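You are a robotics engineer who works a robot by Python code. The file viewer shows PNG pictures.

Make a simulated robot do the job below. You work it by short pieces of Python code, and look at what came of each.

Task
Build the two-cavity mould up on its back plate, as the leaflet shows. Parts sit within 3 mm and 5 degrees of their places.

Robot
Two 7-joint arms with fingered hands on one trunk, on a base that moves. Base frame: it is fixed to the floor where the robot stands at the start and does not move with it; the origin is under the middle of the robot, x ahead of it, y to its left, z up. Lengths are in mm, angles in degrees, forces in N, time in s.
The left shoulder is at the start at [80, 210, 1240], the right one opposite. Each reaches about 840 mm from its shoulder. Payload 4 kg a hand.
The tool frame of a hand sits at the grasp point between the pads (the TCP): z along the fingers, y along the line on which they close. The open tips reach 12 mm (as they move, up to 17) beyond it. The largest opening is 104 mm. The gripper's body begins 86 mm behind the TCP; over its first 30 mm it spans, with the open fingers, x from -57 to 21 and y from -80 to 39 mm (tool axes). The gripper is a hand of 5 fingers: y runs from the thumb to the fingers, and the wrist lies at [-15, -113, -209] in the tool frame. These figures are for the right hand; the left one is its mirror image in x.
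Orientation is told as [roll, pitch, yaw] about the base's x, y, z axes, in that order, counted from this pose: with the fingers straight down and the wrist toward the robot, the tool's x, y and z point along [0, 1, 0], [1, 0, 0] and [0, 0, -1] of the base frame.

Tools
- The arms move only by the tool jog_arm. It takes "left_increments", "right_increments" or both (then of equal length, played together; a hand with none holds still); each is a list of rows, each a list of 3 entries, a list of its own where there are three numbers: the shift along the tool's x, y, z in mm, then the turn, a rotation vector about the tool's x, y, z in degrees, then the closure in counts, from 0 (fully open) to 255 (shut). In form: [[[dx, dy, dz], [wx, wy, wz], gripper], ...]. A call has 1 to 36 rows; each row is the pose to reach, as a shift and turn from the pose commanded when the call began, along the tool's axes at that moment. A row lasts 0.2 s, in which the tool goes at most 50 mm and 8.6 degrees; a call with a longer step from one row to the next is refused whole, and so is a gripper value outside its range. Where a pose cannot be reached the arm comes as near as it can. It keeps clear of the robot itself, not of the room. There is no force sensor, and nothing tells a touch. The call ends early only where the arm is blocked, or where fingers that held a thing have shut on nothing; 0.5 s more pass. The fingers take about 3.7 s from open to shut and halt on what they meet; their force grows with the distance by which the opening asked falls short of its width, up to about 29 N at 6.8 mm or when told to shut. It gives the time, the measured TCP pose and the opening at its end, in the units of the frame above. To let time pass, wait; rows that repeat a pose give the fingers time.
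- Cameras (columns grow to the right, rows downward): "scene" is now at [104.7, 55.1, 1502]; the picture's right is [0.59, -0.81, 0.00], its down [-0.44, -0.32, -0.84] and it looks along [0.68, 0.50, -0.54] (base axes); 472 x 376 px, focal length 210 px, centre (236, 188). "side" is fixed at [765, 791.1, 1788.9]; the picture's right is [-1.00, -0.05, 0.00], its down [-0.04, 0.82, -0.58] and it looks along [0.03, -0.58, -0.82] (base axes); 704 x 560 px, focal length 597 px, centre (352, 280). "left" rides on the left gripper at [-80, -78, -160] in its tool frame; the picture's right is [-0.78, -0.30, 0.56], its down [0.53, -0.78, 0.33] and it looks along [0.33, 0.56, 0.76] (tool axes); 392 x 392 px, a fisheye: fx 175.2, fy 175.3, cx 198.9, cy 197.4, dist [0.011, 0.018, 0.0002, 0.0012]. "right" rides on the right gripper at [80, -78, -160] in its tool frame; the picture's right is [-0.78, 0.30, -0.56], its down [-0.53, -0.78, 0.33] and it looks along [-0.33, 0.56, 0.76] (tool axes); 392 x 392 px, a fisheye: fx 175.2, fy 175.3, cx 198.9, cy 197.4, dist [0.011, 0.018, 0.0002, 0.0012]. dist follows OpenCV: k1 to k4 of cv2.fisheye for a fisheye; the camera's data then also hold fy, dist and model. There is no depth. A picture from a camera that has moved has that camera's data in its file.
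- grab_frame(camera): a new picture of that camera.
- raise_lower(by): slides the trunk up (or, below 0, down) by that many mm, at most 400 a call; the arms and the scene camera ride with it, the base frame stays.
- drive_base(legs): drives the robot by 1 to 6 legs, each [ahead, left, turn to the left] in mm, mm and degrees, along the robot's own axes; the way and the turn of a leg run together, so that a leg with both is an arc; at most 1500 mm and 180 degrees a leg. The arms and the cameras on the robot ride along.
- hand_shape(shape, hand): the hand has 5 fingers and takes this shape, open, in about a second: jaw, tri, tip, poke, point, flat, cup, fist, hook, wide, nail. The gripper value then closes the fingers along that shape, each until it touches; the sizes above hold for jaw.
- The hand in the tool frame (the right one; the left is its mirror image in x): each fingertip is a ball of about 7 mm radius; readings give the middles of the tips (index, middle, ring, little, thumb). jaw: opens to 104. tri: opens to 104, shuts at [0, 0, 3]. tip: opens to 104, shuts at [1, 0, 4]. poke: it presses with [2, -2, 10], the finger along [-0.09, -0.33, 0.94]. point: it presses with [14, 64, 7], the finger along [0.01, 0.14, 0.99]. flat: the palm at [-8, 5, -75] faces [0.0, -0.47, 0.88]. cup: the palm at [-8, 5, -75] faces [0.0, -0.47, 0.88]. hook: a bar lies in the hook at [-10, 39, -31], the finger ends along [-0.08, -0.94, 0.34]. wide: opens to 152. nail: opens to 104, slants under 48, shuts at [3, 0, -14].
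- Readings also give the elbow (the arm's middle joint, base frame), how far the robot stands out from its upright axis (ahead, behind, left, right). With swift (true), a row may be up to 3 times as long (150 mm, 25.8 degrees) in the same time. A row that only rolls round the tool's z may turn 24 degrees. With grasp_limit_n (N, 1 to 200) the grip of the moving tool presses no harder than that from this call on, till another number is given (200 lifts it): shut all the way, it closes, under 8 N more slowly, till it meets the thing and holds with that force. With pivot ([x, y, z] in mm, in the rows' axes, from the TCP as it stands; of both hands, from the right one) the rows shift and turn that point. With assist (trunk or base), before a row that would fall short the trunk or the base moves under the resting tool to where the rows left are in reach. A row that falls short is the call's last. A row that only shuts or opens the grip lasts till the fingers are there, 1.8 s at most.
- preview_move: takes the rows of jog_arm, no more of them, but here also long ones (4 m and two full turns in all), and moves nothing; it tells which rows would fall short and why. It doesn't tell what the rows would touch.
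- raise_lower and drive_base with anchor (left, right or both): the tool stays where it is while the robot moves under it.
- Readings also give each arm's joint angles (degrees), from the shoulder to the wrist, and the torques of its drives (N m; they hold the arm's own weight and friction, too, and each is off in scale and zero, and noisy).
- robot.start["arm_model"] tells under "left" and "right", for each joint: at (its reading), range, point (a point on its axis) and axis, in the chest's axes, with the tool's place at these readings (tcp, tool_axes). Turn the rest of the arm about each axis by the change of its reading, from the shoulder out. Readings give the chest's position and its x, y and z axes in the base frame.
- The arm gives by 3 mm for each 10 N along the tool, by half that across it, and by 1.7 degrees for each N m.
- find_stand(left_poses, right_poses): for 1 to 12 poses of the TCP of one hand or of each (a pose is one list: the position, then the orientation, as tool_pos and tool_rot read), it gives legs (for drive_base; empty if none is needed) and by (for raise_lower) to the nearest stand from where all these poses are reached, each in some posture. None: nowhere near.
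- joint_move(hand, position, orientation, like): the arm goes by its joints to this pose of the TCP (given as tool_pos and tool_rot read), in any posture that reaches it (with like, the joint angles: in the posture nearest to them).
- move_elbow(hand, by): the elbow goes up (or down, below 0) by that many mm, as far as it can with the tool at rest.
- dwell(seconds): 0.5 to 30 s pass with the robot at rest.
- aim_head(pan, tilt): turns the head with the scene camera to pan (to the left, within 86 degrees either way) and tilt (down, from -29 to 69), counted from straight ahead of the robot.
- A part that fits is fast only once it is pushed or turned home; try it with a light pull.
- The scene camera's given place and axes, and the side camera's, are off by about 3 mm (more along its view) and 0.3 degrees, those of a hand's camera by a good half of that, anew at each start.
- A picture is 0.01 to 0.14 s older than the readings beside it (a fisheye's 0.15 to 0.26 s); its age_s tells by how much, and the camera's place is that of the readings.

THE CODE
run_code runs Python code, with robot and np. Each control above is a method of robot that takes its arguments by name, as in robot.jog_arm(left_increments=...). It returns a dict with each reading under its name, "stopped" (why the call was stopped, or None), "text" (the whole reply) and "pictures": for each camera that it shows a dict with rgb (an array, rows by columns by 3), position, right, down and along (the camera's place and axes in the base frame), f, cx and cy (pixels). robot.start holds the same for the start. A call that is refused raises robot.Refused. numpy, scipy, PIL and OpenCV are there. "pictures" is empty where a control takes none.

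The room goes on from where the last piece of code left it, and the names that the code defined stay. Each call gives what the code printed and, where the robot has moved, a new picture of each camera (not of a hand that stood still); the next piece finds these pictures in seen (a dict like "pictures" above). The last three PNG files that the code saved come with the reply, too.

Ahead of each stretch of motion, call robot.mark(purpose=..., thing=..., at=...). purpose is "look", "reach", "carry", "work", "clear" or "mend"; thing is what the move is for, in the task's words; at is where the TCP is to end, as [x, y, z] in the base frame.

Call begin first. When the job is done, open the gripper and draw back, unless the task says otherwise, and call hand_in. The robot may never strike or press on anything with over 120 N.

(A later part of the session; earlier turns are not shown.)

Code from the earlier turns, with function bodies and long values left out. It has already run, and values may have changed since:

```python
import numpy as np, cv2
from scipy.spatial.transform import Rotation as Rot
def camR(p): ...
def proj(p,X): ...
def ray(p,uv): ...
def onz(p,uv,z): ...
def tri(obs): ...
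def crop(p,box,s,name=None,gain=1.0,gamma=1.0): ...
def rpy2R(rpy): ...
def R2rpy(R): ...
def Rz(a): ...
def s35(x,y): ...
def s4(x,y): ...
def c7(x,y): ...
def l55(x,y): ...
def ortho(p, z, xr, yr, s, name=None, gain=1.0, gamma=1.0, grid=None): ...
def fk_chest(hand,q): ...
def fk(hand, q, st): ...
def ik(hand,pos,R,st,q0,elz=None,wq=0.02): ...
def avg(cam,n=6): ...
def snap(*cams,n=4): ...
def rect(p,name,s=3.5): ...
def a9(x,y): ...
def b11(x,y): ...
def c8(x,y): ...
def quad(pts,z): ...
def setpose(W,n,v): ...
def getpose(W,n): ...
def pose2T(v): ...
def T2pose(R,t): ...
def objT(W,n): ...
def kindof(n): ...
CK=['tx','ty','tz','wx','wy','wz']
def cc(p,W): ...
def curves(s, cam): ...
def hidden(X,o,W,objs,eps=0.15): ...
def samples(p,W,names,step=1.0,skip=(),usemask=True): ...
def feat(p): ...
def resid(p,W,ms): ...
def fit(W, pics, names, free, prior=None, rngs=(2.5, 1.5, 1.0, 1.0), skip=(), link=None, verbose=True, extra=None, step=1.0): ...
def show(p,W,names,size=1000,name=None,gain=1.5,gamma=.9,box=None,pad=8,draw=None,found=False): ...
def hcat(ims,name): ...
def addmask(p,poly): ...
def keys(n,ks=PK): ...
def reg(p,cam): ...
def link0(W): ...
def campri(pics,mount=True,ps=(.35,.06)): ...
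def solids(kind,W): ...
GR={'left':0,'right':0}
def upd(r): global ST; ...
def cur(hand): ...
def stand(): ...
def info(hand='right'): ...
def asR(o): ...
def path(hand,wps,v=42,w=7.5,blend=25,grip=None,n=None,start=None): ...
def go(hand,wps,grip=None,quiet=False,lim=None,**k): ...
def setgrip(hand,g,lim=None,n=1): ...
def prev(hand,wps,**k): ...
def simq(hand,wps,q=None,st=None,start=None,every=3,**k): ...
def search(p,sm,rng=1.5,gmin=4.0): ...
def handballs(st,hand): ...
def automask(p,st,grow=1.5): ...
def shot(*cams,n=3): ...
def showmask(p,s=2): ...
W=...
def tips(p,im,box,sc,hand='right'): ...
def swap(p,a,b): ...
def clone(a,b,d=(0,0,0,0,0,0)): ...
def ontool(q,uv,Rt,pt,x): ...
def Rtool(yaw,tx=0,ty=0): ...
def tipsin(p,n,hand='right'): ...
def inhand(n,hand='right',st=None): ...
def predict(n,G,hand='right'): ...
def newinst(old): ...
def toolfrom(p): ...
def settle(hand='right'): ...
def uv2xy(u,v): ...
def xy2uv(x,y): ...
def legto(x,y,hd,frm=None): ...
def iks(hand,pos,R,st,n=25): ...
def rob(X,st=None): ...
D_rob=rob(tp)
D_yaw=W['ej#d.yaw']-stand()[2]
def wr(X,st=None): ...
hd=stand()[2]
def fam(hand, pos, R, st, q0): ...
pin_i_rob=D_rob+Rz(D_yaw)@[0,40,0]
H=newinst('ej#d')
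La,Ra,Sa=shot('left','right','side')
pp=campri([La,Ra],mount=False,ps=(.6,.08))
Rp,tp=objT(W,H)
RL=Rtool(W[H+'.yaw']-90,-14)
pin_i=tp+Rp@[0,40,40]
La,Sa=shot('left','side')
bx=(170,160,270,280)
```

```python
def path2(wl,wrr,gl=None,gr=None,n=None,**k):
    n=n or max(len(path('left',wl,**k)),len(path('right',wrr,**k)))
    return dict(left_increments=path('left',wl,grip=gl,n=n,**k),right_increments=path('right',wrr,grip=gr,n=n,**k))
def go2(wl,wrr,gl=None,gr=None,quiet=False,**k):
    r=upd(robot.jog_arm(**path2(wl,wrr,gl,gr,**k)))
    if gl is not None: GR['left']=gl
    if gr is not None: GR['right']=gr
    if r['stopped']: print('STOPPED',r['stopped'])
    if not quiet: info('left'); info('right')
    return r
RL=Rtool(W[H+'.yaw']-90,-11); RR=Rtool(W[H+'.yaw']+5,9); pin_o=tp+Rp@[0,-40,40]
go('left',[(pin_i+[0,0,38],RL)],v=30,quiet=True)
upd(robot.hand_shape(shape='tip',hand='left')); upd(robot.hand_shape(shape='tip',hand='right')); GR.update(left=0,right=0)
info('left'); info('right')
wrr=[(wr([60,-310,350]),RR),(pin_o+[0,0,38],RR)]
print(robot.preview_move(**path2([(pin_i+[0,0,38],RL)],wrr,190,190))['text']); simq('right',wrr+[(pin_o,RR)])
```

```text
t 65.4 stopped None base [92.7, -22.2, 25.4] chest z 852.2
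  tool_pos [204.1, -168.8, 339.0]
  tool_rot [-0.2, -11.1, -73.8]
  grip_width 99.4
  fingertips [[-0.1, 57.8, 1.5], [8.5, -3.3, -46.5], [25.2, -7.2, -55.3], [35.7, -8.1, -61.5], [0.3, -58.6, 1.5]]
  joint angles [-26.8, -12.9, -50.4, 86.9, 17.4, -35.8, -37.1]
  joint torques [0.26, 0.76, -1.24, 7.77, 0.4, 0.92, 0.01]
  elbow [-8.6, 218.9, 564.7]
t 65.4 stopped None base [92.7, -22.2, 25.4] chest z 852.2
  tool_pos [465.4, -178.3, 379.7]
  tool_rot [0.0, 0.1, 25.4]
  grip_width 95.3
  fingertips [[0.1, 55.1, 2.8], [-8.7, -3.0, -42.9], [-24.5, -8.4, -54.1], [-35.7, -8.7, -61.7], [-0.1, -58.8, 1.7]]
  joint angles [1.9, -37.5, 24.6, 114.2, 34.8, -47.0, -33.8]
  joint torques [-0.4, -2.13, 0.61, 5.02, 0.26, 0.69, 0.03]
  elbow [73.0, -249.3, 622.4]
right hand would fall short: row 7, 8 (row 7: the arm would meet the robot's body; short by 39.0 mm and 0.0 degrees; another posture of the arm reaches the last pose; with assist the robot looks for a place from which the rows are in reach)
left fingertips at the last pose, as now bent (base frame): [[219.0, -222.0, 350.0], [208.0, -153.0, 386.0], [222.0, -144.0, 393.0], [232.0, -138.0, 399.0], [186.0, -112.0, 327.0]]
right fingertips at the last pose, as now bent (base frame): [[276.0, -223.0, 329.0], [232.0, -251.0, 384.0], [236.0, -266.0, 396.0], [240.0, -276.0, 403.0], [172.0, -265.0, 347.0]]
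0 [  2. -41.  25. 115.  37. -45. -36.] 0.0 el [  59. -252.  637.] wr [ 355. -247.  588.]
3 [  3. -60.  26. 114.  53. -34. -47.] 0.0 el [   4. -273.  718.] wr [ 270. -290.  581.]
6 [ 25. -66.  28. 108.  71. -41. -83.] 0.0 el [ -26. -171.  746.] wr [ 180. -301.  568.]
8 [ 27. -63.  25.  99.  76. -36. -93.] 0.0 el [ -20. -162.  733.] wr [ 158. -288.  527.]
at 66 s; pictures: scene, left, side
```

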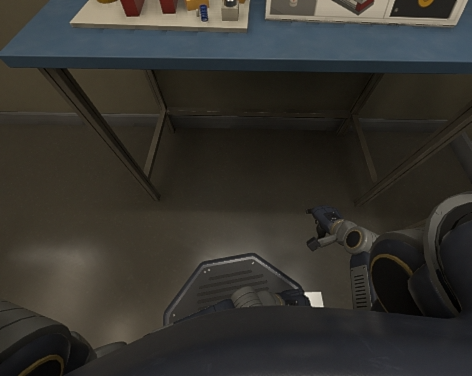

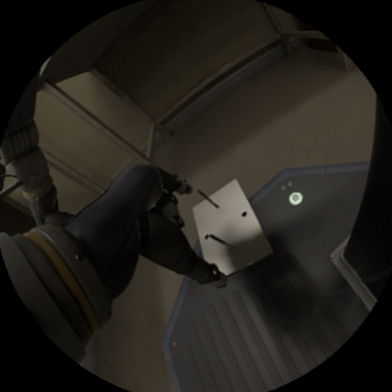

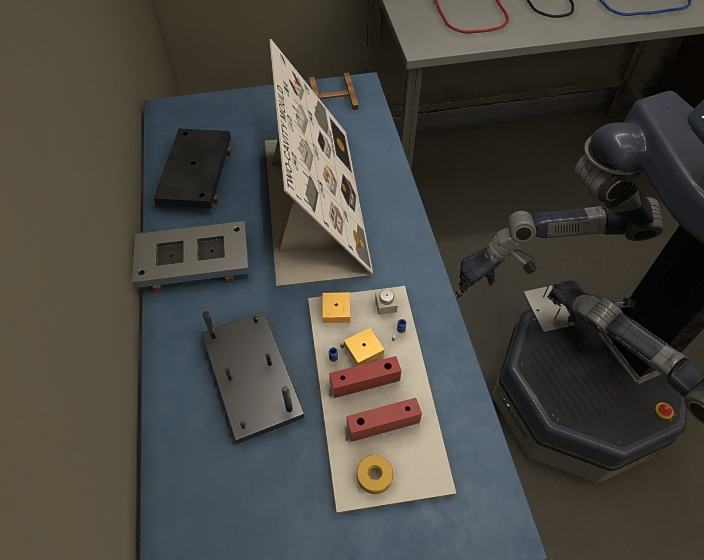

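```python
settle('left'); settle('right')
go2([(pin_i+[0,0,25],RL)],[(wr([70,-335,350]),RR)],gl=192,gr=192,n=13,quiet=True)
settle('left'); settle('right')
wl=[(pin_i,RL)]; wrr=[(pin_o+[0,0,34],RR)]
print(robot.preview_move(**path2(wl,wrr,v=25))['text'])
print(robot.preview_move(**path2(wl,wrr+[(pin_o,RR)],v=25))['text']); info('right')
```

```text
settled after 1 [ 204.57 -167.97  338.93] [ -0.25 -11.08 -73.68] drift [ 0.47  0.83 -0.07]
settled after 1 [ 465.82 -177.49  380.49] [-0.04  0.05 25.53] drift [0.42 0.81 0.79]
settled after 1 [ 203.26 -168.63  329.01] [ -0.2  -11.14 -73.23] drift [1.16 1.57 2.51]
settled after 1 [ 299.59 -292.95  350.36] [-0.06  9.18 21.63] drift [-0.21  1.45  1.56]
right hand would fall short: row 2, 3, 4, 5 (row 2: the arm would meet the robot's body; short by 7.0 mm and 0.0 degrees; another posture of the arm reaches the last pose; with assist the robot looks for a place from which the rows are in reach)
left fingertips at the last pose, as now bent (base frame): [[208.0, -187.0, 301.0], [207.0, -153.0, 346.0], [221.0, -144.0, 354.0], [231.0, -139.0, 360.0], [197.0, -148.0, 294.0]]
right fingertips at the last pose, as now bent (base frame): [[243.0, -237.0, 328.0], [232.0, -253.0, 382.0], [237.0, -268.0, 391.0], [241.0, -278.0, 397.0], [206.0, -253.0, 336.0]]
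right hand would fall short: row 2, 3, 4, 5, 6 (row 2: the arm would meet the robot's body; short by 7.0 mm and 0.0 degrees; another posture of the arm reaches the last pose; with assist the robot looks for a place from which the rows are in reach)
left fingertips at the last pose, as now bent (base frame): [[208.0, -187.0, 301.0], [207.0, -153.0, 346.0], [221.0, -144.0, 354.0], [231.0, -139.0, 360.0], [197.0, -148.0, 294.0]]
right fingertips at the last pose, as now bent (base frame): [[244.0, -237.0, 294.0], [232.0, -252.0, 348.0], [237.0, -268.0, 357.0], [241.0, -278.0, 363.0], [206.0, -253.0, 302.0]]
t 69.4 stopped None base [92.7, -22.2, 25.4] chest z 850.0
  tool_pos [299.59160315583165, -292.9516132714, 350.3622132710939]
  tool_rot [-0.06088169991696793, 9.184378434352626, 21.632815782324737]
  grip_width 28.3
  fingertips [[0.9, 19.5, 4.4], [-8.6, -3.8, -47.0], [-25.1, -7.2, -56.4], [-36.3, -7.1, -61.9], [-0.1, -21.0, 1.9]]
  joint angles [10.4, -61.7, 34.4, 108.4, 66.8, -41.3, -66.4]
  joint torques [-0.38, -6.02, 1.57, 3.58, 0.25, 0.25, 0.06]
  elbow [-13.5, -237.5, 722.5]
at 69 s; pictures: scene, right, left, side
```

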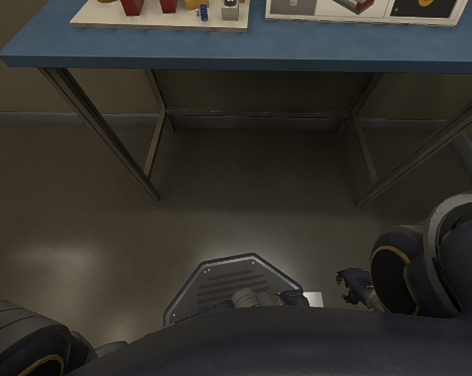

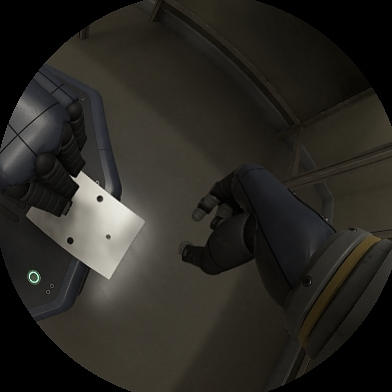

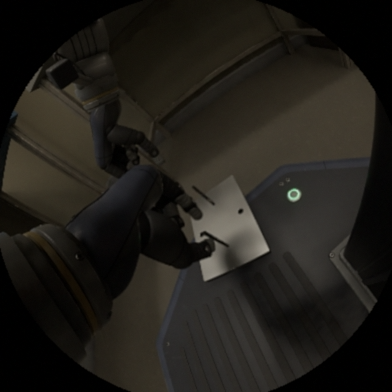

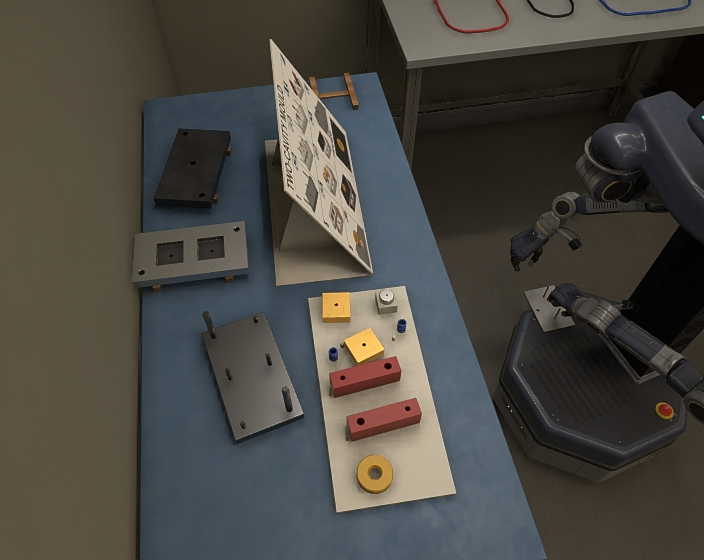

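```python
upd(robot.raise_lower(by=90,anchor='both')); info('left'); info('right'); settle('left'); settle('right')
print(robot.preview_move(**path2(wl,wrr+[(pin_o,RR)],v=25))['text'])
La,Ra,Sa=shot('left','right','side')
pp=campri([La,Ra],mount=False,ps=(.8,.08))
fit(W,[La,Ra,Sa],[H],list(pp)+keys(H,['x','y','z','yaw']),pp,rngs=(3,2,1.5,1),skip=('bot','ver'),verbose=2)
```

```text
t 71.4 stopped None base [92.7, -22.2, 25.4] chest z 940.2
  tool_pos [201.8, -170.3, 326.3]
  tool_rot [-0.2, -11.1, -73.5]
  grip_width 26.0
  fingertips [[0.0, 20.4, 4.4], [8.5, -3.3, -46.5], [25.2, -7.2, -55.3], [36.3, -8.0, -61.5], [-0.1, -20.9, 2.7]]
  joint angles [-29.3, -3.5, -56.3, 62.2, 31.6, -15.5, -41.7]
  joint torques [1.0, 1.49, -0.45, 7.6, 0.14, 0.8, -0.06]
  elbow [46.6, 222.3, 641.1]
t 71.4 stopped None base [92.7, -22.2, 25.4] chest z 940.2
  tool_pos [299.6, -293.5, 349.5]
  tool_rot [0.0, 9.0, 21.7]
  grip_width 28.3
  fingertips [[0.9, 19.5, 4.4], [-8.6, -3.8, -47.0], [-25.1, -7.2, -56.4], [-36.3, -7.1, -61.9], [-0.1, -21.0, 1.9]]
  joint angles [7.7, -51.0, 30.6, 88.9, 71.3, -33.6, -77.8]
  joint torques [-0.15, -6.45, 1.34, 3.55, 0.19, -0.01, 0.07]
  elbow [19.5, -243.6, 769.3]
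settled after 1 [ 202.95 -168.8   328.85] [ -0.19 -11.15 -73.26] drift [1.15 1.5  2.55]
settled after 1 [ 299.76 -293.98  348.97] [-0.06  9.06 21.67] drift [ 0.16 -0.48 -0.53]
every row is in reach
left fingertips at the last pose, as now bent (base frame): [[209.0, -187.0, 301.0], [208.0, -153.0, 346.0], [222.0, -144.0, 353.0], [232.0, -138.0, 360.0], [197.0, -148.0, 294.0]]
right fingertips at the last pose, as now bent (base frame): [[243.0, -236.0, 295.0], [232.0, -252.0, 350.0], [237.0, -267.0, 359.0], [241.0, -277.0, 365.0], [206.0, -252.0, 304.0]]
n 787 med|r| 0.10 [('p_left36', 338, 0.12), ('p_right37', 306, 0.09), ('p_side38', 143, 0.12)]
p_left36.tx=2.44(0.51)  p_left36.ty=-1.10(0.38)  p_left36.tz=-1.37(0.49)  p_left36.wx=-0.00(0.07)  p_left36.wy=0.09(0.07)  p_left36.wz=-0.06(0.07)  p_right37.tx=0.33(0.39)  p_right37.ty=-0.84(0.52)  p_right37.tz=-0.43(0.47)  p_right37.wx=-0.02(0.07)  p_right37.wy=0.02(0.07)  p_right37.wz=0.07(0.07)  ej#105.x=214.71(0.27)  ej#105.y=-206.07(0.37)  ej#105.z=262.82(0.52)  ej#105.yaw=16.62(0.08)
at 71 s; pictures: scene, side
```

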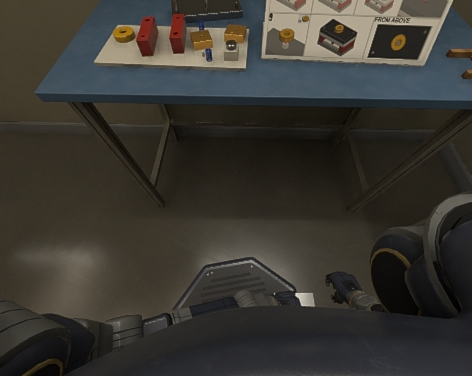

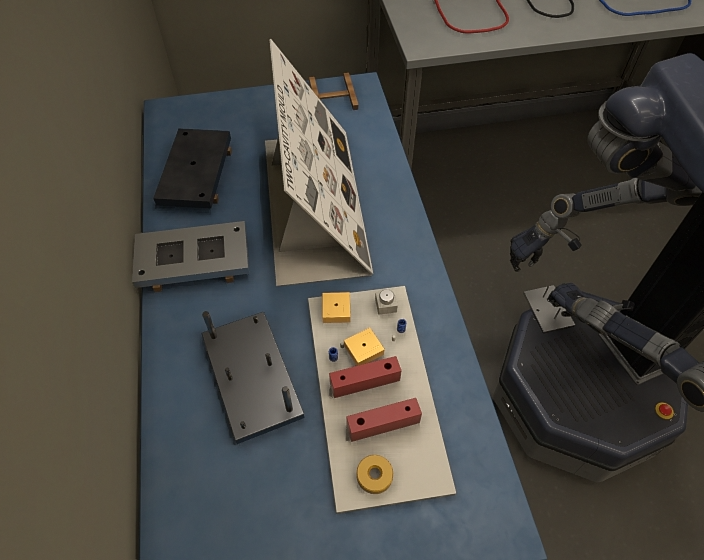

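```python
EST={}
def reading(hand):
    p=dict(robot.grab_frame(camera=hand)['pictures'][hand],cam=hand); t,Rt=toolfrom(p)
    return (t+np.array(ST[hand+'_tool_pos']))/2, Rot.from_matrix([Rt,rpy2R(ST[hand+'_tool_rot'])]).mean().as_matrix()
def resync(*hands):
    for h in hands or ('left','right'): EST[h]=reading(h)
def cur(hand): return EST[hand][0].copy(),EST[hand][1].copy()
def jog(quiet=False,**kw):
    r=upd(robot.jog_arm(**kw))
    if r['stopped']: print('STOPPED',r['stopped'])
    for h in ('left','right'):
        rows=kw.get(h+'_increments')
        if not rows: continue
        GR[h]=rows[-1][2]; p,R=EST[h]; pp_,Rp_=p+R@rows[-1][0],R@Rot.from_rotvec(rows[-1][1],degrees=True).as_matrix()
        pm,Rm=reading(h); d=pm-pp_; dr=Rot.from_matrix(Rm@Rp_.T).as_rotvec(degrees=True)
        k=1 if (np.linalg.norm(d)>6 or np.linalg.norm(dr)>2.5 or r['stopped']) else .4
        EST[h]=(pp_+k*d,Rot.from_rotvec(k*dr,degrees=True).as_matrix()@Rp_)
        print(h,'t',ST['time'],'at',pm,R2rpy(Rm),'off',d,dr,'w',ST[h+'_grip_width'])
        if not quiet: print('   q',ST[h+'_joint angles'],'tau',ST[h+'_joint torques'],'el',ST[h+'_elbow'],'\n   tips',np.array(ST[h+'_fingertips']).tolist())
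    return r
def go(hand,wps,grip=None,quiet=False,lim=None,**k):
    kw={hand+'_increments':path(hand,wps,grip=grip,**k)}
    if lim: kw['grasp_limit_n']=lim
    return jog(quiet,**kw)
def go2(wl,wrr,gl=None,gr=None,quiet=False,**k): return jog(quiet,**path2(wl,wrr,gl,gr,**k))
def setgrip(hands,g,lim=None,n=1):
    kw={h+'_increments':[[[0,0,0],[0,0,0],int(g)]]*n for h in (('left','right') if hands=='both' else (hands,))}
    if lim: kw['grasp_limit_n']=lim
    return jog(**kw)
def intool(p,n):
    # object pose in the tool frame of the hand whose (refined) picture is p
    d=np.array([W.get(p['id']+'.'+k,0) for k in CK]); R=camR(p); q=dict(p,position=np.array(p['position'])+R.T@d[:3]); q['right'],q['down'],q['along']=Rot.from_rotvec(np.radians(d[3:])).as_matrix().T@R
    t,Rt=toolfrom(q)
    if n is None: return t,Rt
    Ro,to=objT(W,n); return Rt.T@Ro,Rt.T@(to-t)
def relcam(p,names,ps=(2,.08),**k):
    pp=campri([p],mount=False,ps=ps); fit(W,[p],names,list(pp),pp,verbose=2,**k)
resync()
print(intool(La,None)[0],intool(Ra,None)[0],EST)
EST['left']=(intool(La,None)[0],EST['left'][1]); EST['right']=(intool(Ra,None)[0],EST['right'][1])
Rp,tp=objT(W,H); pin_i=tp+Rp@[0,40,37]-RL@[0,0,3.5]; pin_o=tp+Rp@[0,-40,37]-RR@[0.4,0,3.5]
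go2([(pin_i,RL)],[(pin_o+[0,0,32],RR),(pin_o,RR)],v=22,blend=12)
La,Ra=shot('left','right')
def pinpos(p,b):
    relcam(p,[H],skip=('bot','ver'),rngs=(3,2,1.2,1)); Ro,to=intool(p,H); o=to+Ro@[0,b,0]; d=Ro[:,2]; s=(3.5-o[2])/d[2]; print(p['cam'],'pin at tips level',o+s*d,'height',s); return o+s*d
pinpos(La,40); pinpos(Ra,-40)
bx=(165,170,245,280); bx2=(150,170,230,280)
hcat([tips(La,show(La,W,[H],box=bx,size=880,gain=2.2),bx,8,'left'),tips(Ra,show(Ra,W,[H],box=bx2,size=880,gain=2),bx2,8)],'a.png')
```

```text
[ 199.68 -169.05  328.57] [ 300.2  -293.5   349.69] {'left': (array([ 202.95, -168.8 ,  328.85]), array([[ 0.96,  0.28,  0.05],
       [ 0.29, -0.94, -0.19],
       [-0.  ,  0.19, -0.98]])), 'right': (array([ 299.76, -293.98,  348.97]), array([[-0.37,  0.92, -0.15],
       [ 0.93,  0.36, -0.06],
       [-0.  , -0.16, -0.99]]))}
left t 73.3 at [ 206.6  -166.23  302.25] [  0.2  -11.   -73.23] off [ 3.4   0.78 -0.95] [ 0.05 -0.19  0.21] w 26.0
   q [-32.2, 1.1, -59.6, 54.5, 39.0, -9.1, -42.8] tau [-0.15, 3.21, -0.62, 6.87, 0.24, 0.98, 0.05] el [70.4, 216.3, 644.3] 
   tips [[0.0, 20.4, 4.4], [8.5, -3.3, -46.5], [25.2, -7.2, -55.3], [36.3, -8.0, -61.5], [-0.1, -20.9, 2.7]]
right t 73.3 at [ 226.6  -243.64  303.3 ] [-0.03  9.02 21.66] off [-0.33  0.83 -0.03] [-0.03  0.    0.06] w 28.3
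   q [12.8, -53.9, 17.7, 78.9, 95.2, -21.7, -106.2] tau [-0.16, -6.53, 1.11, 2.18, 0.06, -0.37, 0.01] el [5.5, -231.4, 781.5] 
   tips [[0.9, 19.5, 4.4], [-8.6, -3.8, -47.0], [-25.1, -7.2, -56.4], [-36.3, -7.1, -61.9], [-0.1, -21.0, 1.9]]
n 381 med|r| 0.11 [('p_left39', 381, 0.11)]
p_left39.tx=1.75(0.33)  p_left39.ty=-0.76(0.31)  p_left39.tz=-2.84(0.33)  p_left39.wx=0.01(0.07)  p_left39.wy=0.05(0.07)  p_left39.wz=-0.02(0.06)
left pin at tips level [-0.5   0.83  3.5 ] height 37.678849906205485
n 321 med|r| 0.07 [('p_right40', 321, 0.07)]
p_right40.tx=0.31(0.30)  p_right40.ty=-0.60(0.27)  p_right40.tz=-1.72(0.25)  p_right40.wx=-0.03(0.07)  p_right40.wy=-0.01(0.07)  p_right40.wz=-0.01(0.06)
right pin at tips level [-0.94  0.21  3.5 ] height 38.635770289746866
at 73 s; pictures: scene, right, left, side, a.png
```

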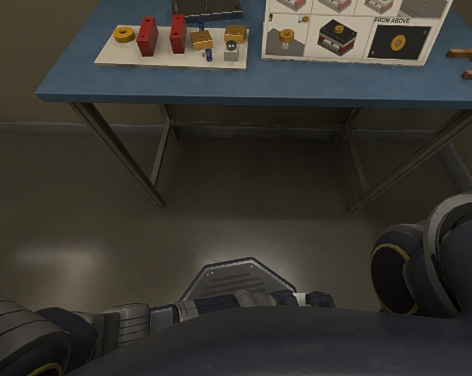

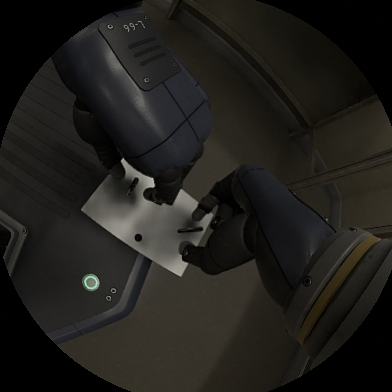

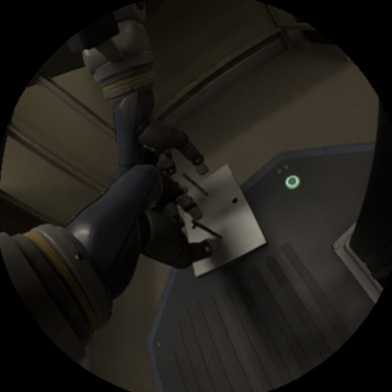

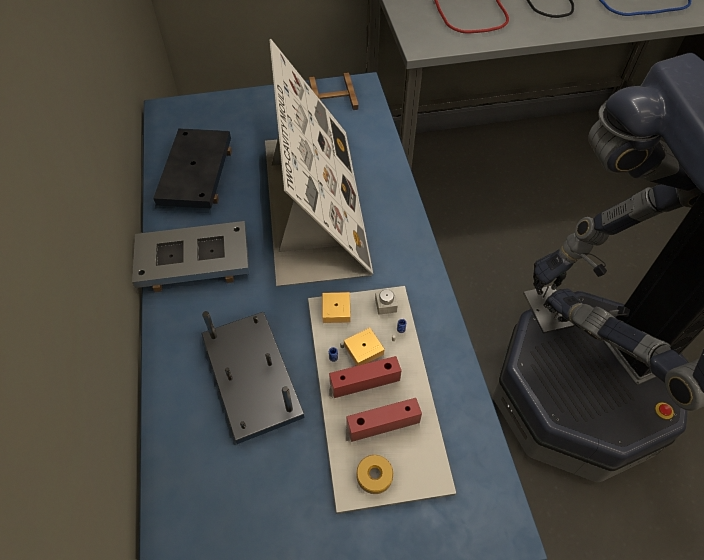

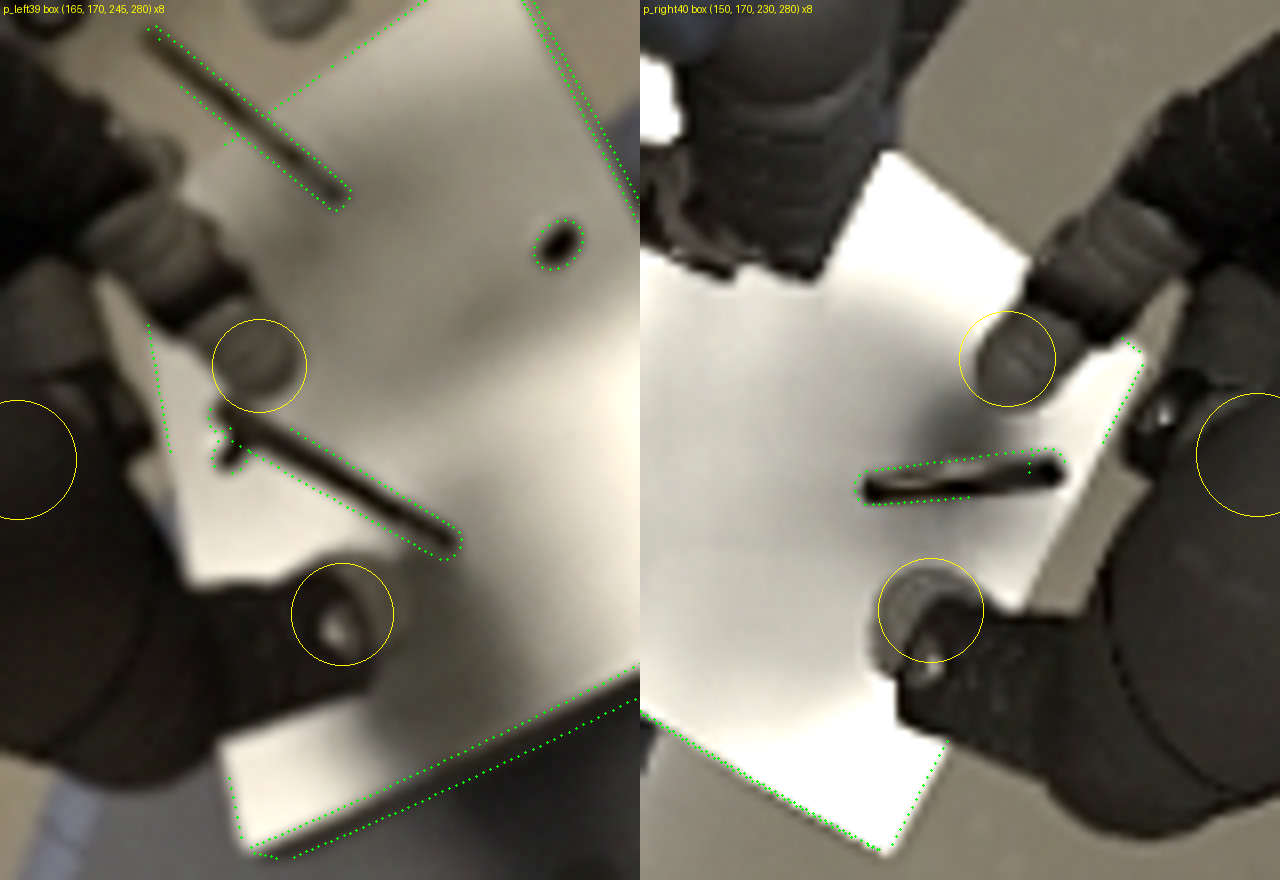

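```python
setgrip('both',255,lim=10,n=3)
def shift2(d,v=10,n=None,quiet=True):
    pl,Rl=cur('left'); pr_,Rr_=cur('right'); return go2([(pl+d,Rl)],[(pr_+d,Rr_)],v=v,n=n,quiet=quiet)
Lb,Rb=shot('left','right')
shift2(np.array([0,0,9.]),v=4,quiet=False)
def held2(guess,cams=('left','right','side'),rngs=(4,2.5,1.5,1),ps=(1.5,.08)):
    global H
    H=newinst(H); setpose(W,H,guess); ps_=shot(*cams); pp=campri([p for p in ps_ if p['cam']!='side'],mount=False,ps=ps)
    fit(W,ps_,[H],list(pp)+keys(H),pp,rngs=rngs,skip=('bot','ver')); return ps_
La,Ra,Sa=held2(getpose(W,H)+[0,0,8,0,0,0])
def pinrel(p,b):
    Ro,to=intool(p,H); o=to+Ro@[0,b,0]; d=Ro[:,2]; s=(3.5-o[2])/d[2]; print(p['cam'],'pin',o+s*d,'height',round(s,1),'dir',d)
pinrel(La,40); pinrel(Ra,-40)
def pinview(La,Ra,name='a.png'): hcat([tips(La,show(La,W,[H],box=bx,size=880,gain=2.2),bx,8,'left'),tips(Ra,show(Ra,W,[H],box=bx2,size=880,gain=2),bx2,8)],name)
pinview(La,Ra); crop(Ra,(70,140,240,290),6,'b.png',gain=2)
```

```text
left t 76.0 at [ 206.91 -166.47  302.04] [  0.21 -11.06 -73.3 ] off [ 2.36  0.23 -0.78] [-0.02 -0.14  0.06] w 0.0
   q [-32.3, 1.2, -59.7, 54.3, 39.0, -9.0, -42.6] tau [-0.06, 1.91, -0.82, 6.7, 0.2, 0.57, 0.0] el [73.0, 217.0, 641.2] 
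   tips [[-0.4, 5.8, 3.2], [10.1, -2.5, -57.2], [25.0, -6.1, -63.0], [36.9, -6.4, -69.0], [2.2, -1.8, 2.3]]
right t 76.0 at [ 226.34 -243.82  303.2 ] [-0.03  9.02 21.65] off [-0.45  0.32 -0.11] [-0.02  0.    0.03] w 4.5
   q [13.0, -53.9, 17.8, 78.9, 95.2, -21.8, -106.3] tau [-0.34, -6.61, 0.94, 2.94, 0.29, -0.36, 0.04] el [8.6, -228.9, 777.7] 
   tips [[1.0, 8.2, 3.2], [-8.5, -3.7, -55.3], [-23.6, -6.9, -63.4], [-35.8, -8.5, -67.8], [0.0, -7.0, 3.0]]
left t 77.3 at [ 206.03 -166.47  310.81] [  0.17 -11.08 -73.36] off [ 0.53  0.13 -0.69] [-0.04 -0.05 -0.03] w 0.0
   q [-30.9, -0.7, -58.2, 57.3, 36.1, -11.5, -42.8] tau [0.08, 2.65, -0.74, 6.72, 0.19, 0.79, 0.03] el [66.8, 220.0, 642.6] 
   tips [[-1.5, 4.9, 3.5], [8.4, -2.1, -58.1], [25.1, -3.8, -64.8], [36.9, -4.9, -70.3], [2.2, -1.8, 2.3]]
right t 77.3 at [ 226.56 -245.01  311.02] [-0.01  9.02 21.66] off [-0.05 -1.   -1.25] [0.   0.01 0.03] w 3.9
   q [12.5, -55.3, 17.5, 80.7, 94.3, -21.4, -104.5] tau [-0.5, -7.15, 1.12, 3.01, 0.31, -0.23, 0.01] el [0.7, -232.0, 785.6] 
   tips [[0.6, 7.8, 4.0], [-7.9, -1.8, -58.8], [-25.3, -6.0, -64.8], [-37.8, -5.9, -71.2], [0.1, -6.7, 2.2]]
n 669 med|r| 0.08 [('p_left43', 300, 0.09), ('p_right44', 276, 0.08), ('p_side45', 93, 0.07)]
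ej#106.x=212.23(0.40)  ej#106.y=-208.21(0.60)  ej#106.z=266.92(0.89)  ej#106.yaw=20.56(0.08)  ej#106.rx=-3.46(0.18)  ej#106.ry=0.19(0.23)
left pin [-5.97 -0.82  3.5 ] height 44.7 dir [ 0.    0.13 -0.99]
right pin [0.86 0.3  3.5 ] height 38.7 dir [ 0.06 -0.15 -0.99]
at 77 s; pictures: scene, right, left, side, a.png, b.png
```

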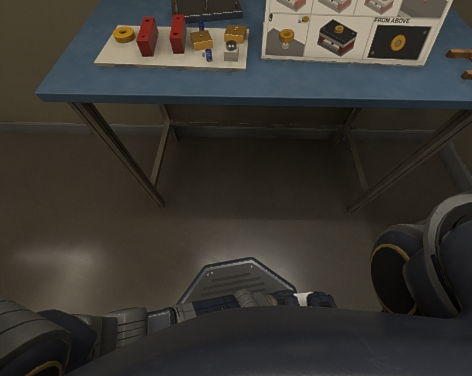

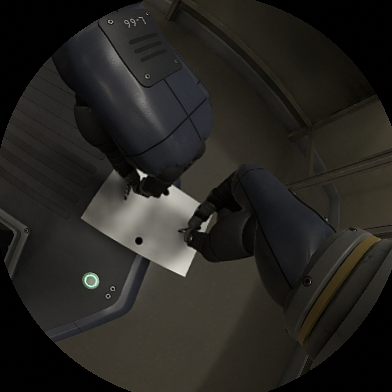

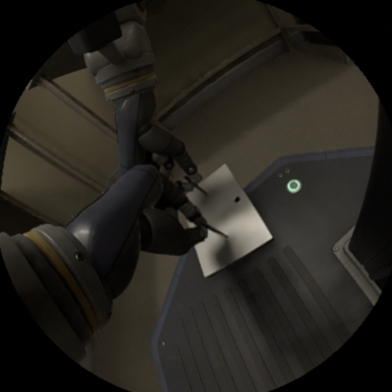

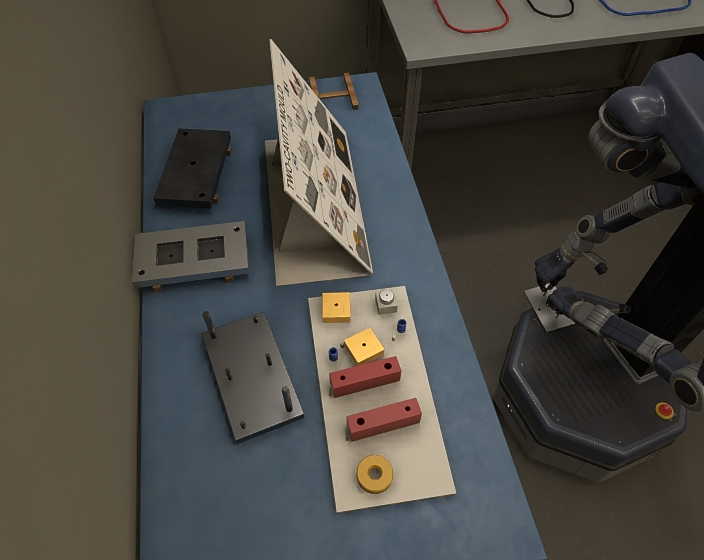

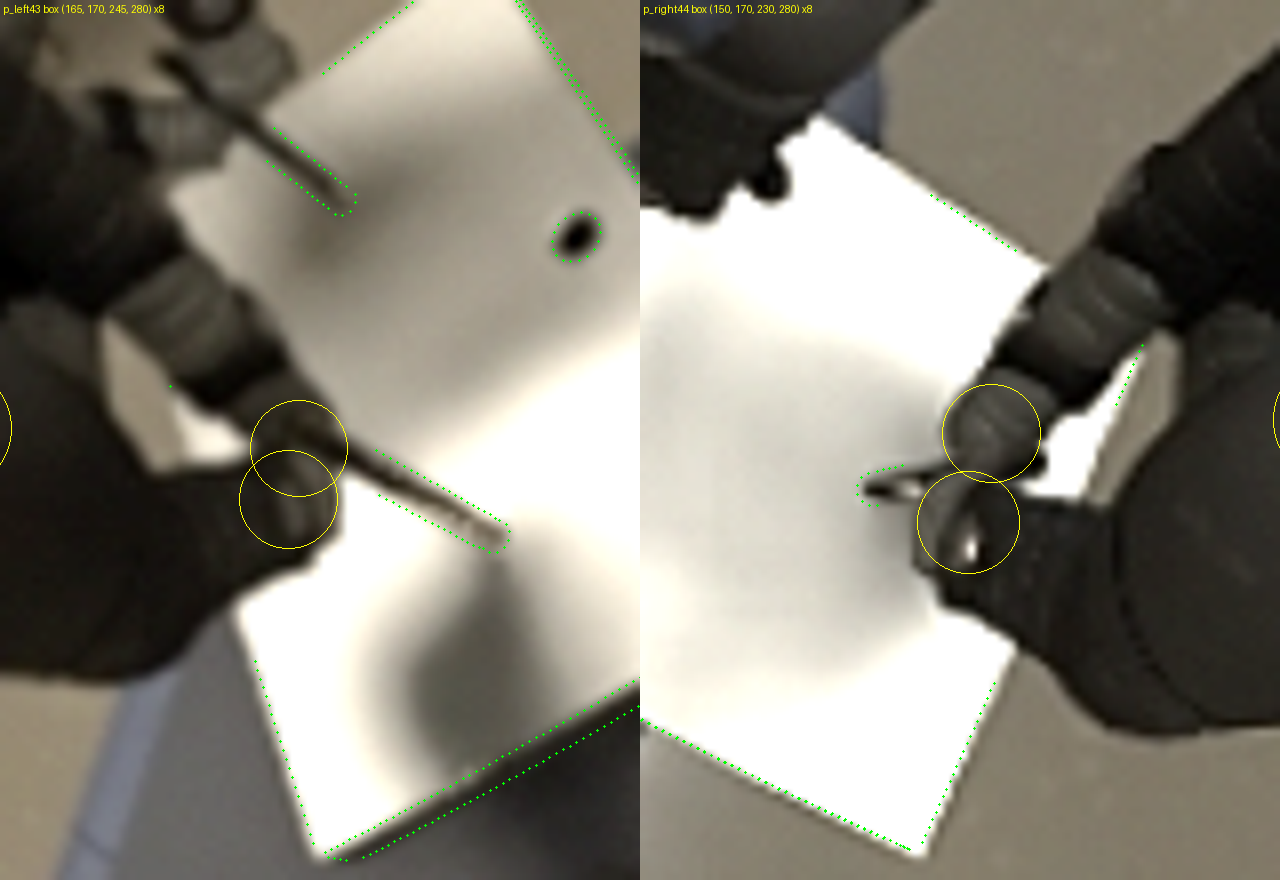

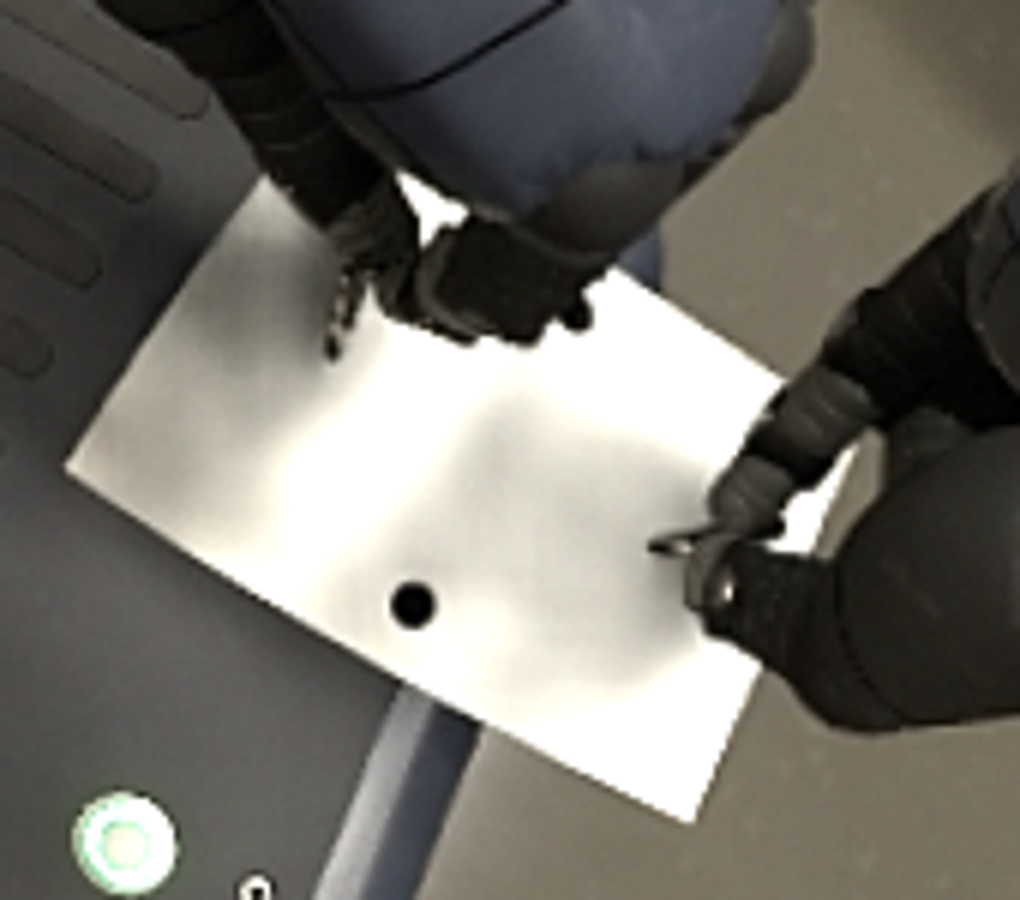

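```python
Hn=H
clone('ej#105','ej#105b',(-2,-2,0,4,0,0))
for p in (Lb,Rb): swap(p,'ej#105','ej#105b')
pp=campri([Lb,Rb],mount=False,ps=(1.5,.08)); fit(W,[Lb,Rb],['ej#105b'],list(pp)+keys('ej#105b'),pp,rngs=(4,2.5,1.5,1),skip=('bot','ver'))
H='ej#105b'; pinrel(Lb,40); pinrel(Rb,-40); H=Hn
hcat([crop(Lb,(165,160,235,250),9,gain=3.5,gamma=.8),crop(La,(165,160,235,250),9,gain=3.5,gamma=.8)],'a.png')
hcat([crop(Ra,(105,150,175,215),10,gain=3.5,gamma=.8),crop(Ra,(165,195,230,260),10,gain=3.5,gamma=.8)],'b.png')
```

```text
n 575 med|r| 0.07 [('p_left41', 298, 0.09), ('p_right42', 277, 0.06)]
ej#105b.x=213.81(1.08)  ej#105b.y=-206.54(1.08)  ej#105b.z=261.48(1.08)  ej#105b.yaw=19.87(0.09)  ej#105b.rx=-0.38(0.18)  ej#105b.ry=0.03(0.24)
left pin [-5.37 -0.35  3.5 ] height 37.9 dir [ 0.    0.18 -0.98]
right pin [ 0.71 -0.12  3.5 ] height 37.9 dir [ 0.01 -0.16 -0.99]
at 77 s; pictures: a.png, b.png
```

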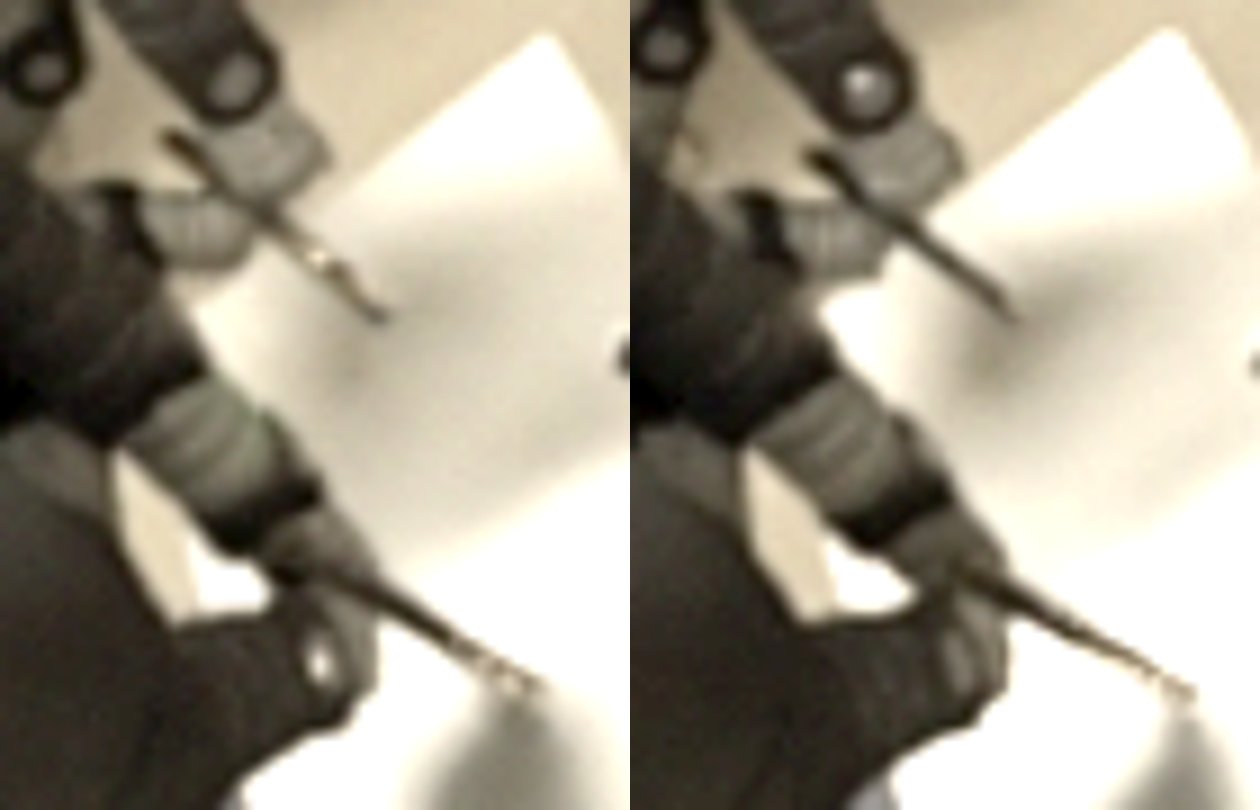

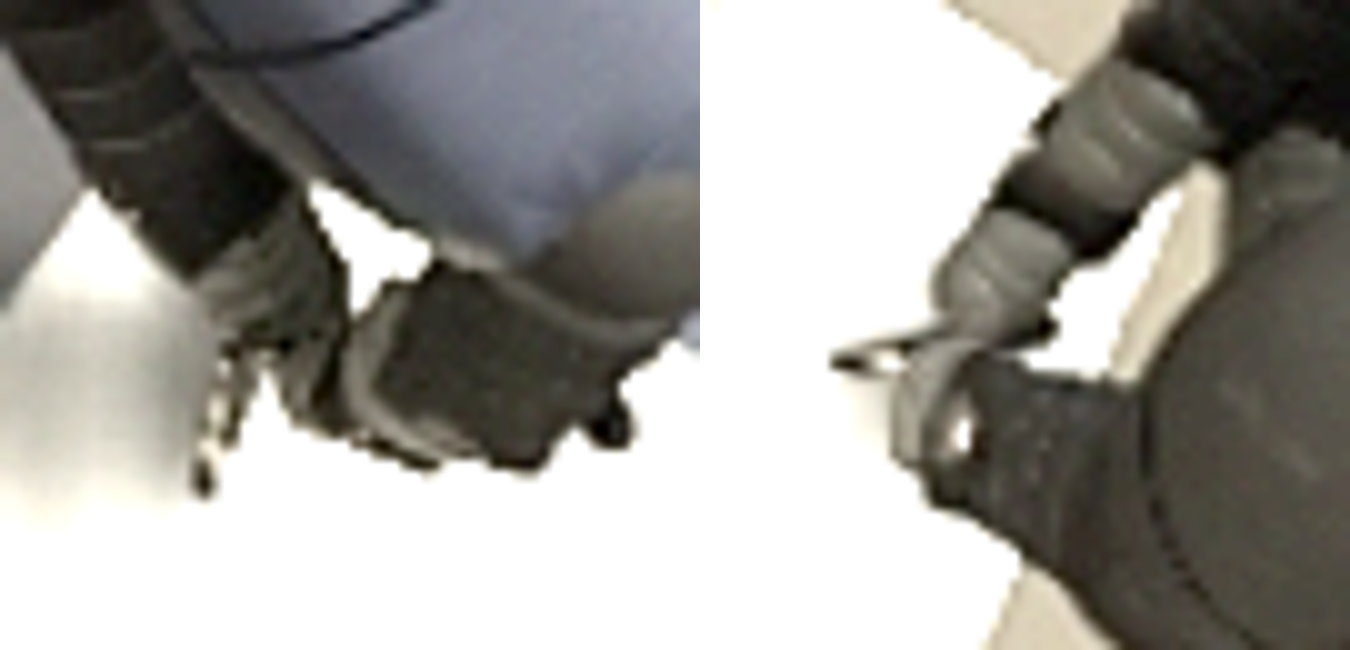

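```python
def rows_rel(d,w=(0,0,0),g=0,n=3,hold=0):
    return [[[0,0,0],[0,0,0],int(g)]]*hold+[[(np.array(d)*s).tolist(),(np.array(w)*s).tolist(),int(g)] for s in (1-np.cos(np.pi*np.arange(1,n+1)/n))/2]
Ro,to=intool(La,H); tgt=to+Ro@[0,40,44]; d=tgt-np.array([0.8,0.5,3.5]); print(d)
rows=rows_rel(d,(4,0,0),205,n=3,hold=2)
print(robot.preview_move(left_increments=rows)['text'])
jog(left_increments=rows)
La,Ra,Sa=held2(getpose(W,H)); pinrel(La,40); pinrel(Ra,-40); pinview(La,Ra)
```

```text
[-6.77 -1.42  0.72]
every row is in reach
left fingertips at the last pose, as now bent (base frame): [[199.0, -173.0, 308.0], [205.0, -156.0, 368.0], [220.0, -149.0, 374.0], [231.0, -144.0, 379.0], [201.0, -165.0, 308.0]]
left t 79.2 at [ 199.29 -167.21  309.64] [  0.36  -6.78 -73.55] off [ 0.42  0.08 -0.59] [ 0.31 -0.13 -0.2 ] w 19.6
   q [-34.3, 1.8, -60.4, 58.1, 14.8, -15.6, -16.7] tau [0.3, 2.99, -0.07, 7.43, 0.12, 0.97, 0.02] el [75.4, 216.4, 640.2] 
   tips [[-0.4, 17.0, 4.7], [8.4, -2.2, -48.4], [24.4, -7.7, -55.2], [35.1, -7.7, -61.6], [-0.4, -18.2, 3.5]]
n 696 med|r| 0.07 [('p_left46', 319, 0.08), ('p_right47', 270, 0.09), ('p_side48', 107, 0.05)]
ej#107.x=212.15(0.40)  ej#107.y=-208.40(0.59)  ej#107.z=266.31(0.89)  ej#107.yaw=20.62(0.08)  ej#107.rx=-3.31(0.13)  ej#107.ry=-0.19(0.19)
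left pin [-0.08  0.59  3.5 ] height 44.5 dir [-0.    0.06 -1.  ]
right pin [0.74 0.07 3.5 ] height 38.6 dir [ 0.06 -0.16 -0.99]
at 79 s; pictures: scene, left, side, a.png
```

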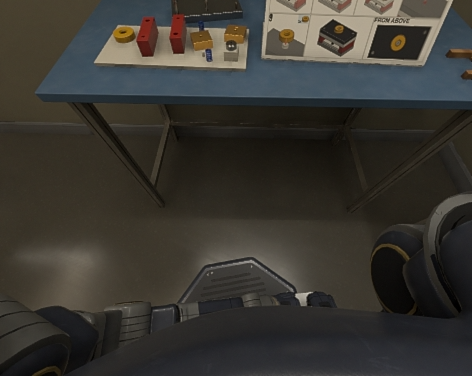

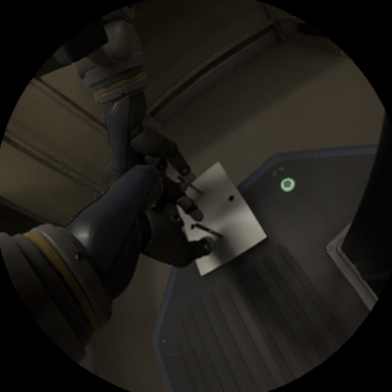

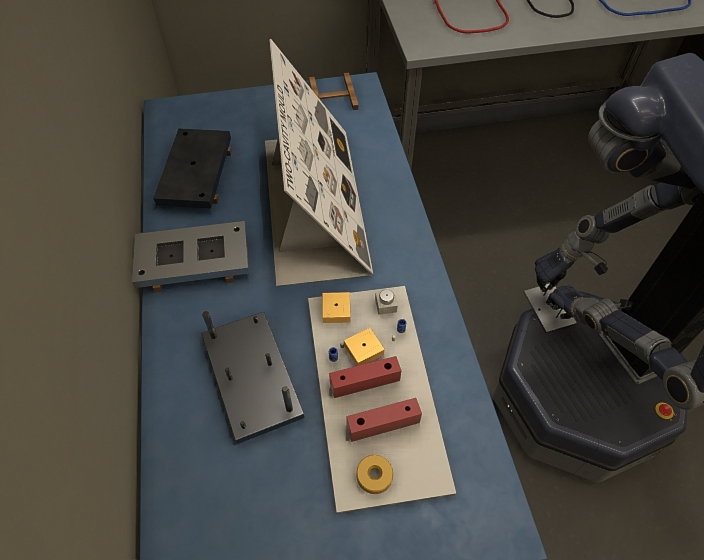

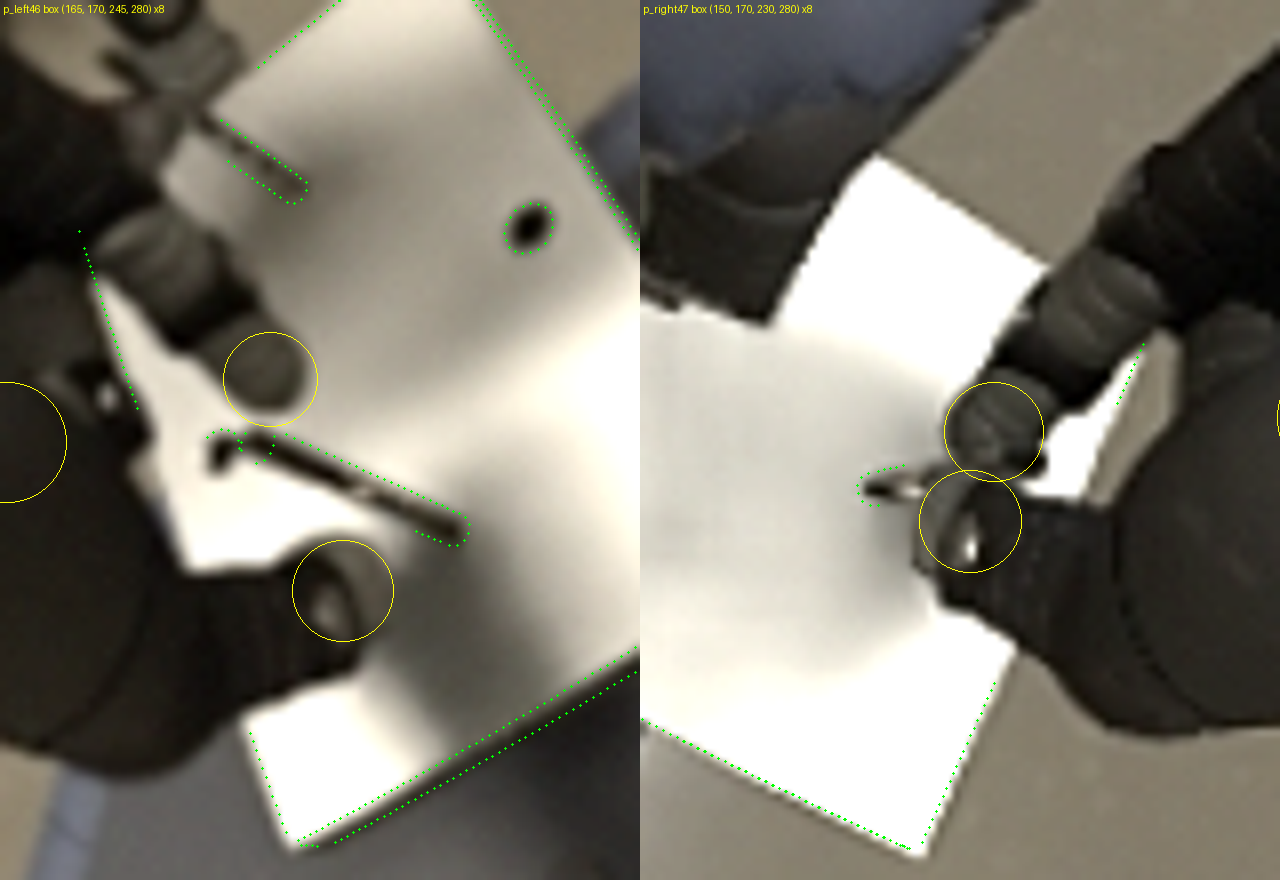

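```python
jog(left_increments=[[[-1.2,0.3,0.5],[0,0,0],205]]+[[[-1.2,0.3,0.5],[0,0,0],255]]*2,grasp_limit_n=7)
La,Ra,Sa=held2(getpose(W,H)); pinrel(La,40); pinrel(Ra,-40); pinview(La,Ra)
```

```text
left t 81.1 at [ 198.28 -168.07  309.77] [  0.28  -6.87 -73.48] off [ 0.29 -0.12  0.25] [ 0.08 -0.03 -0.06] w 0.0
   q [-34.8, 1.9, -60.5, 58.0, 14.0, -15.4, -15.3] tau [0.45, 3.03, 0.02, 6.48, -0.04, 0.75, -0.02] el [75.9, 218.0, 642.3] 
   tips [[-1.7, 4.4, 4.7], [8.3, -3.7, -54.1], [25.2, -6.6, -60.8], [35.1, -8.1, -67.6], [0.8, -9.6, 2.7]]
n 613 med|r| 0.07 [('p_left49', 277, 0.08), ('p_right50', 231, 0.06), ('p_side51', 105, 0.06)]
ej#108.x=212.31(0.41)  ej#108.y=-207.27(0.59)  ej#108.z=266.82(0.90)  ej#108.yaw=20.12(0.09)  ej#108.rx=-3.50(0.22)  ej#108.ry=0.37(0.32)
left pin [ 3.36 -0.57  3.5 ] height 43.4 dir [ 0.01  0.06 -1.  ]
right pin [1.56 0.56 3.5 ] height 38.8 dir [ 0.06 -0.15 -0.99]
at 81 s; pictures: scene, left, side, a.png
```

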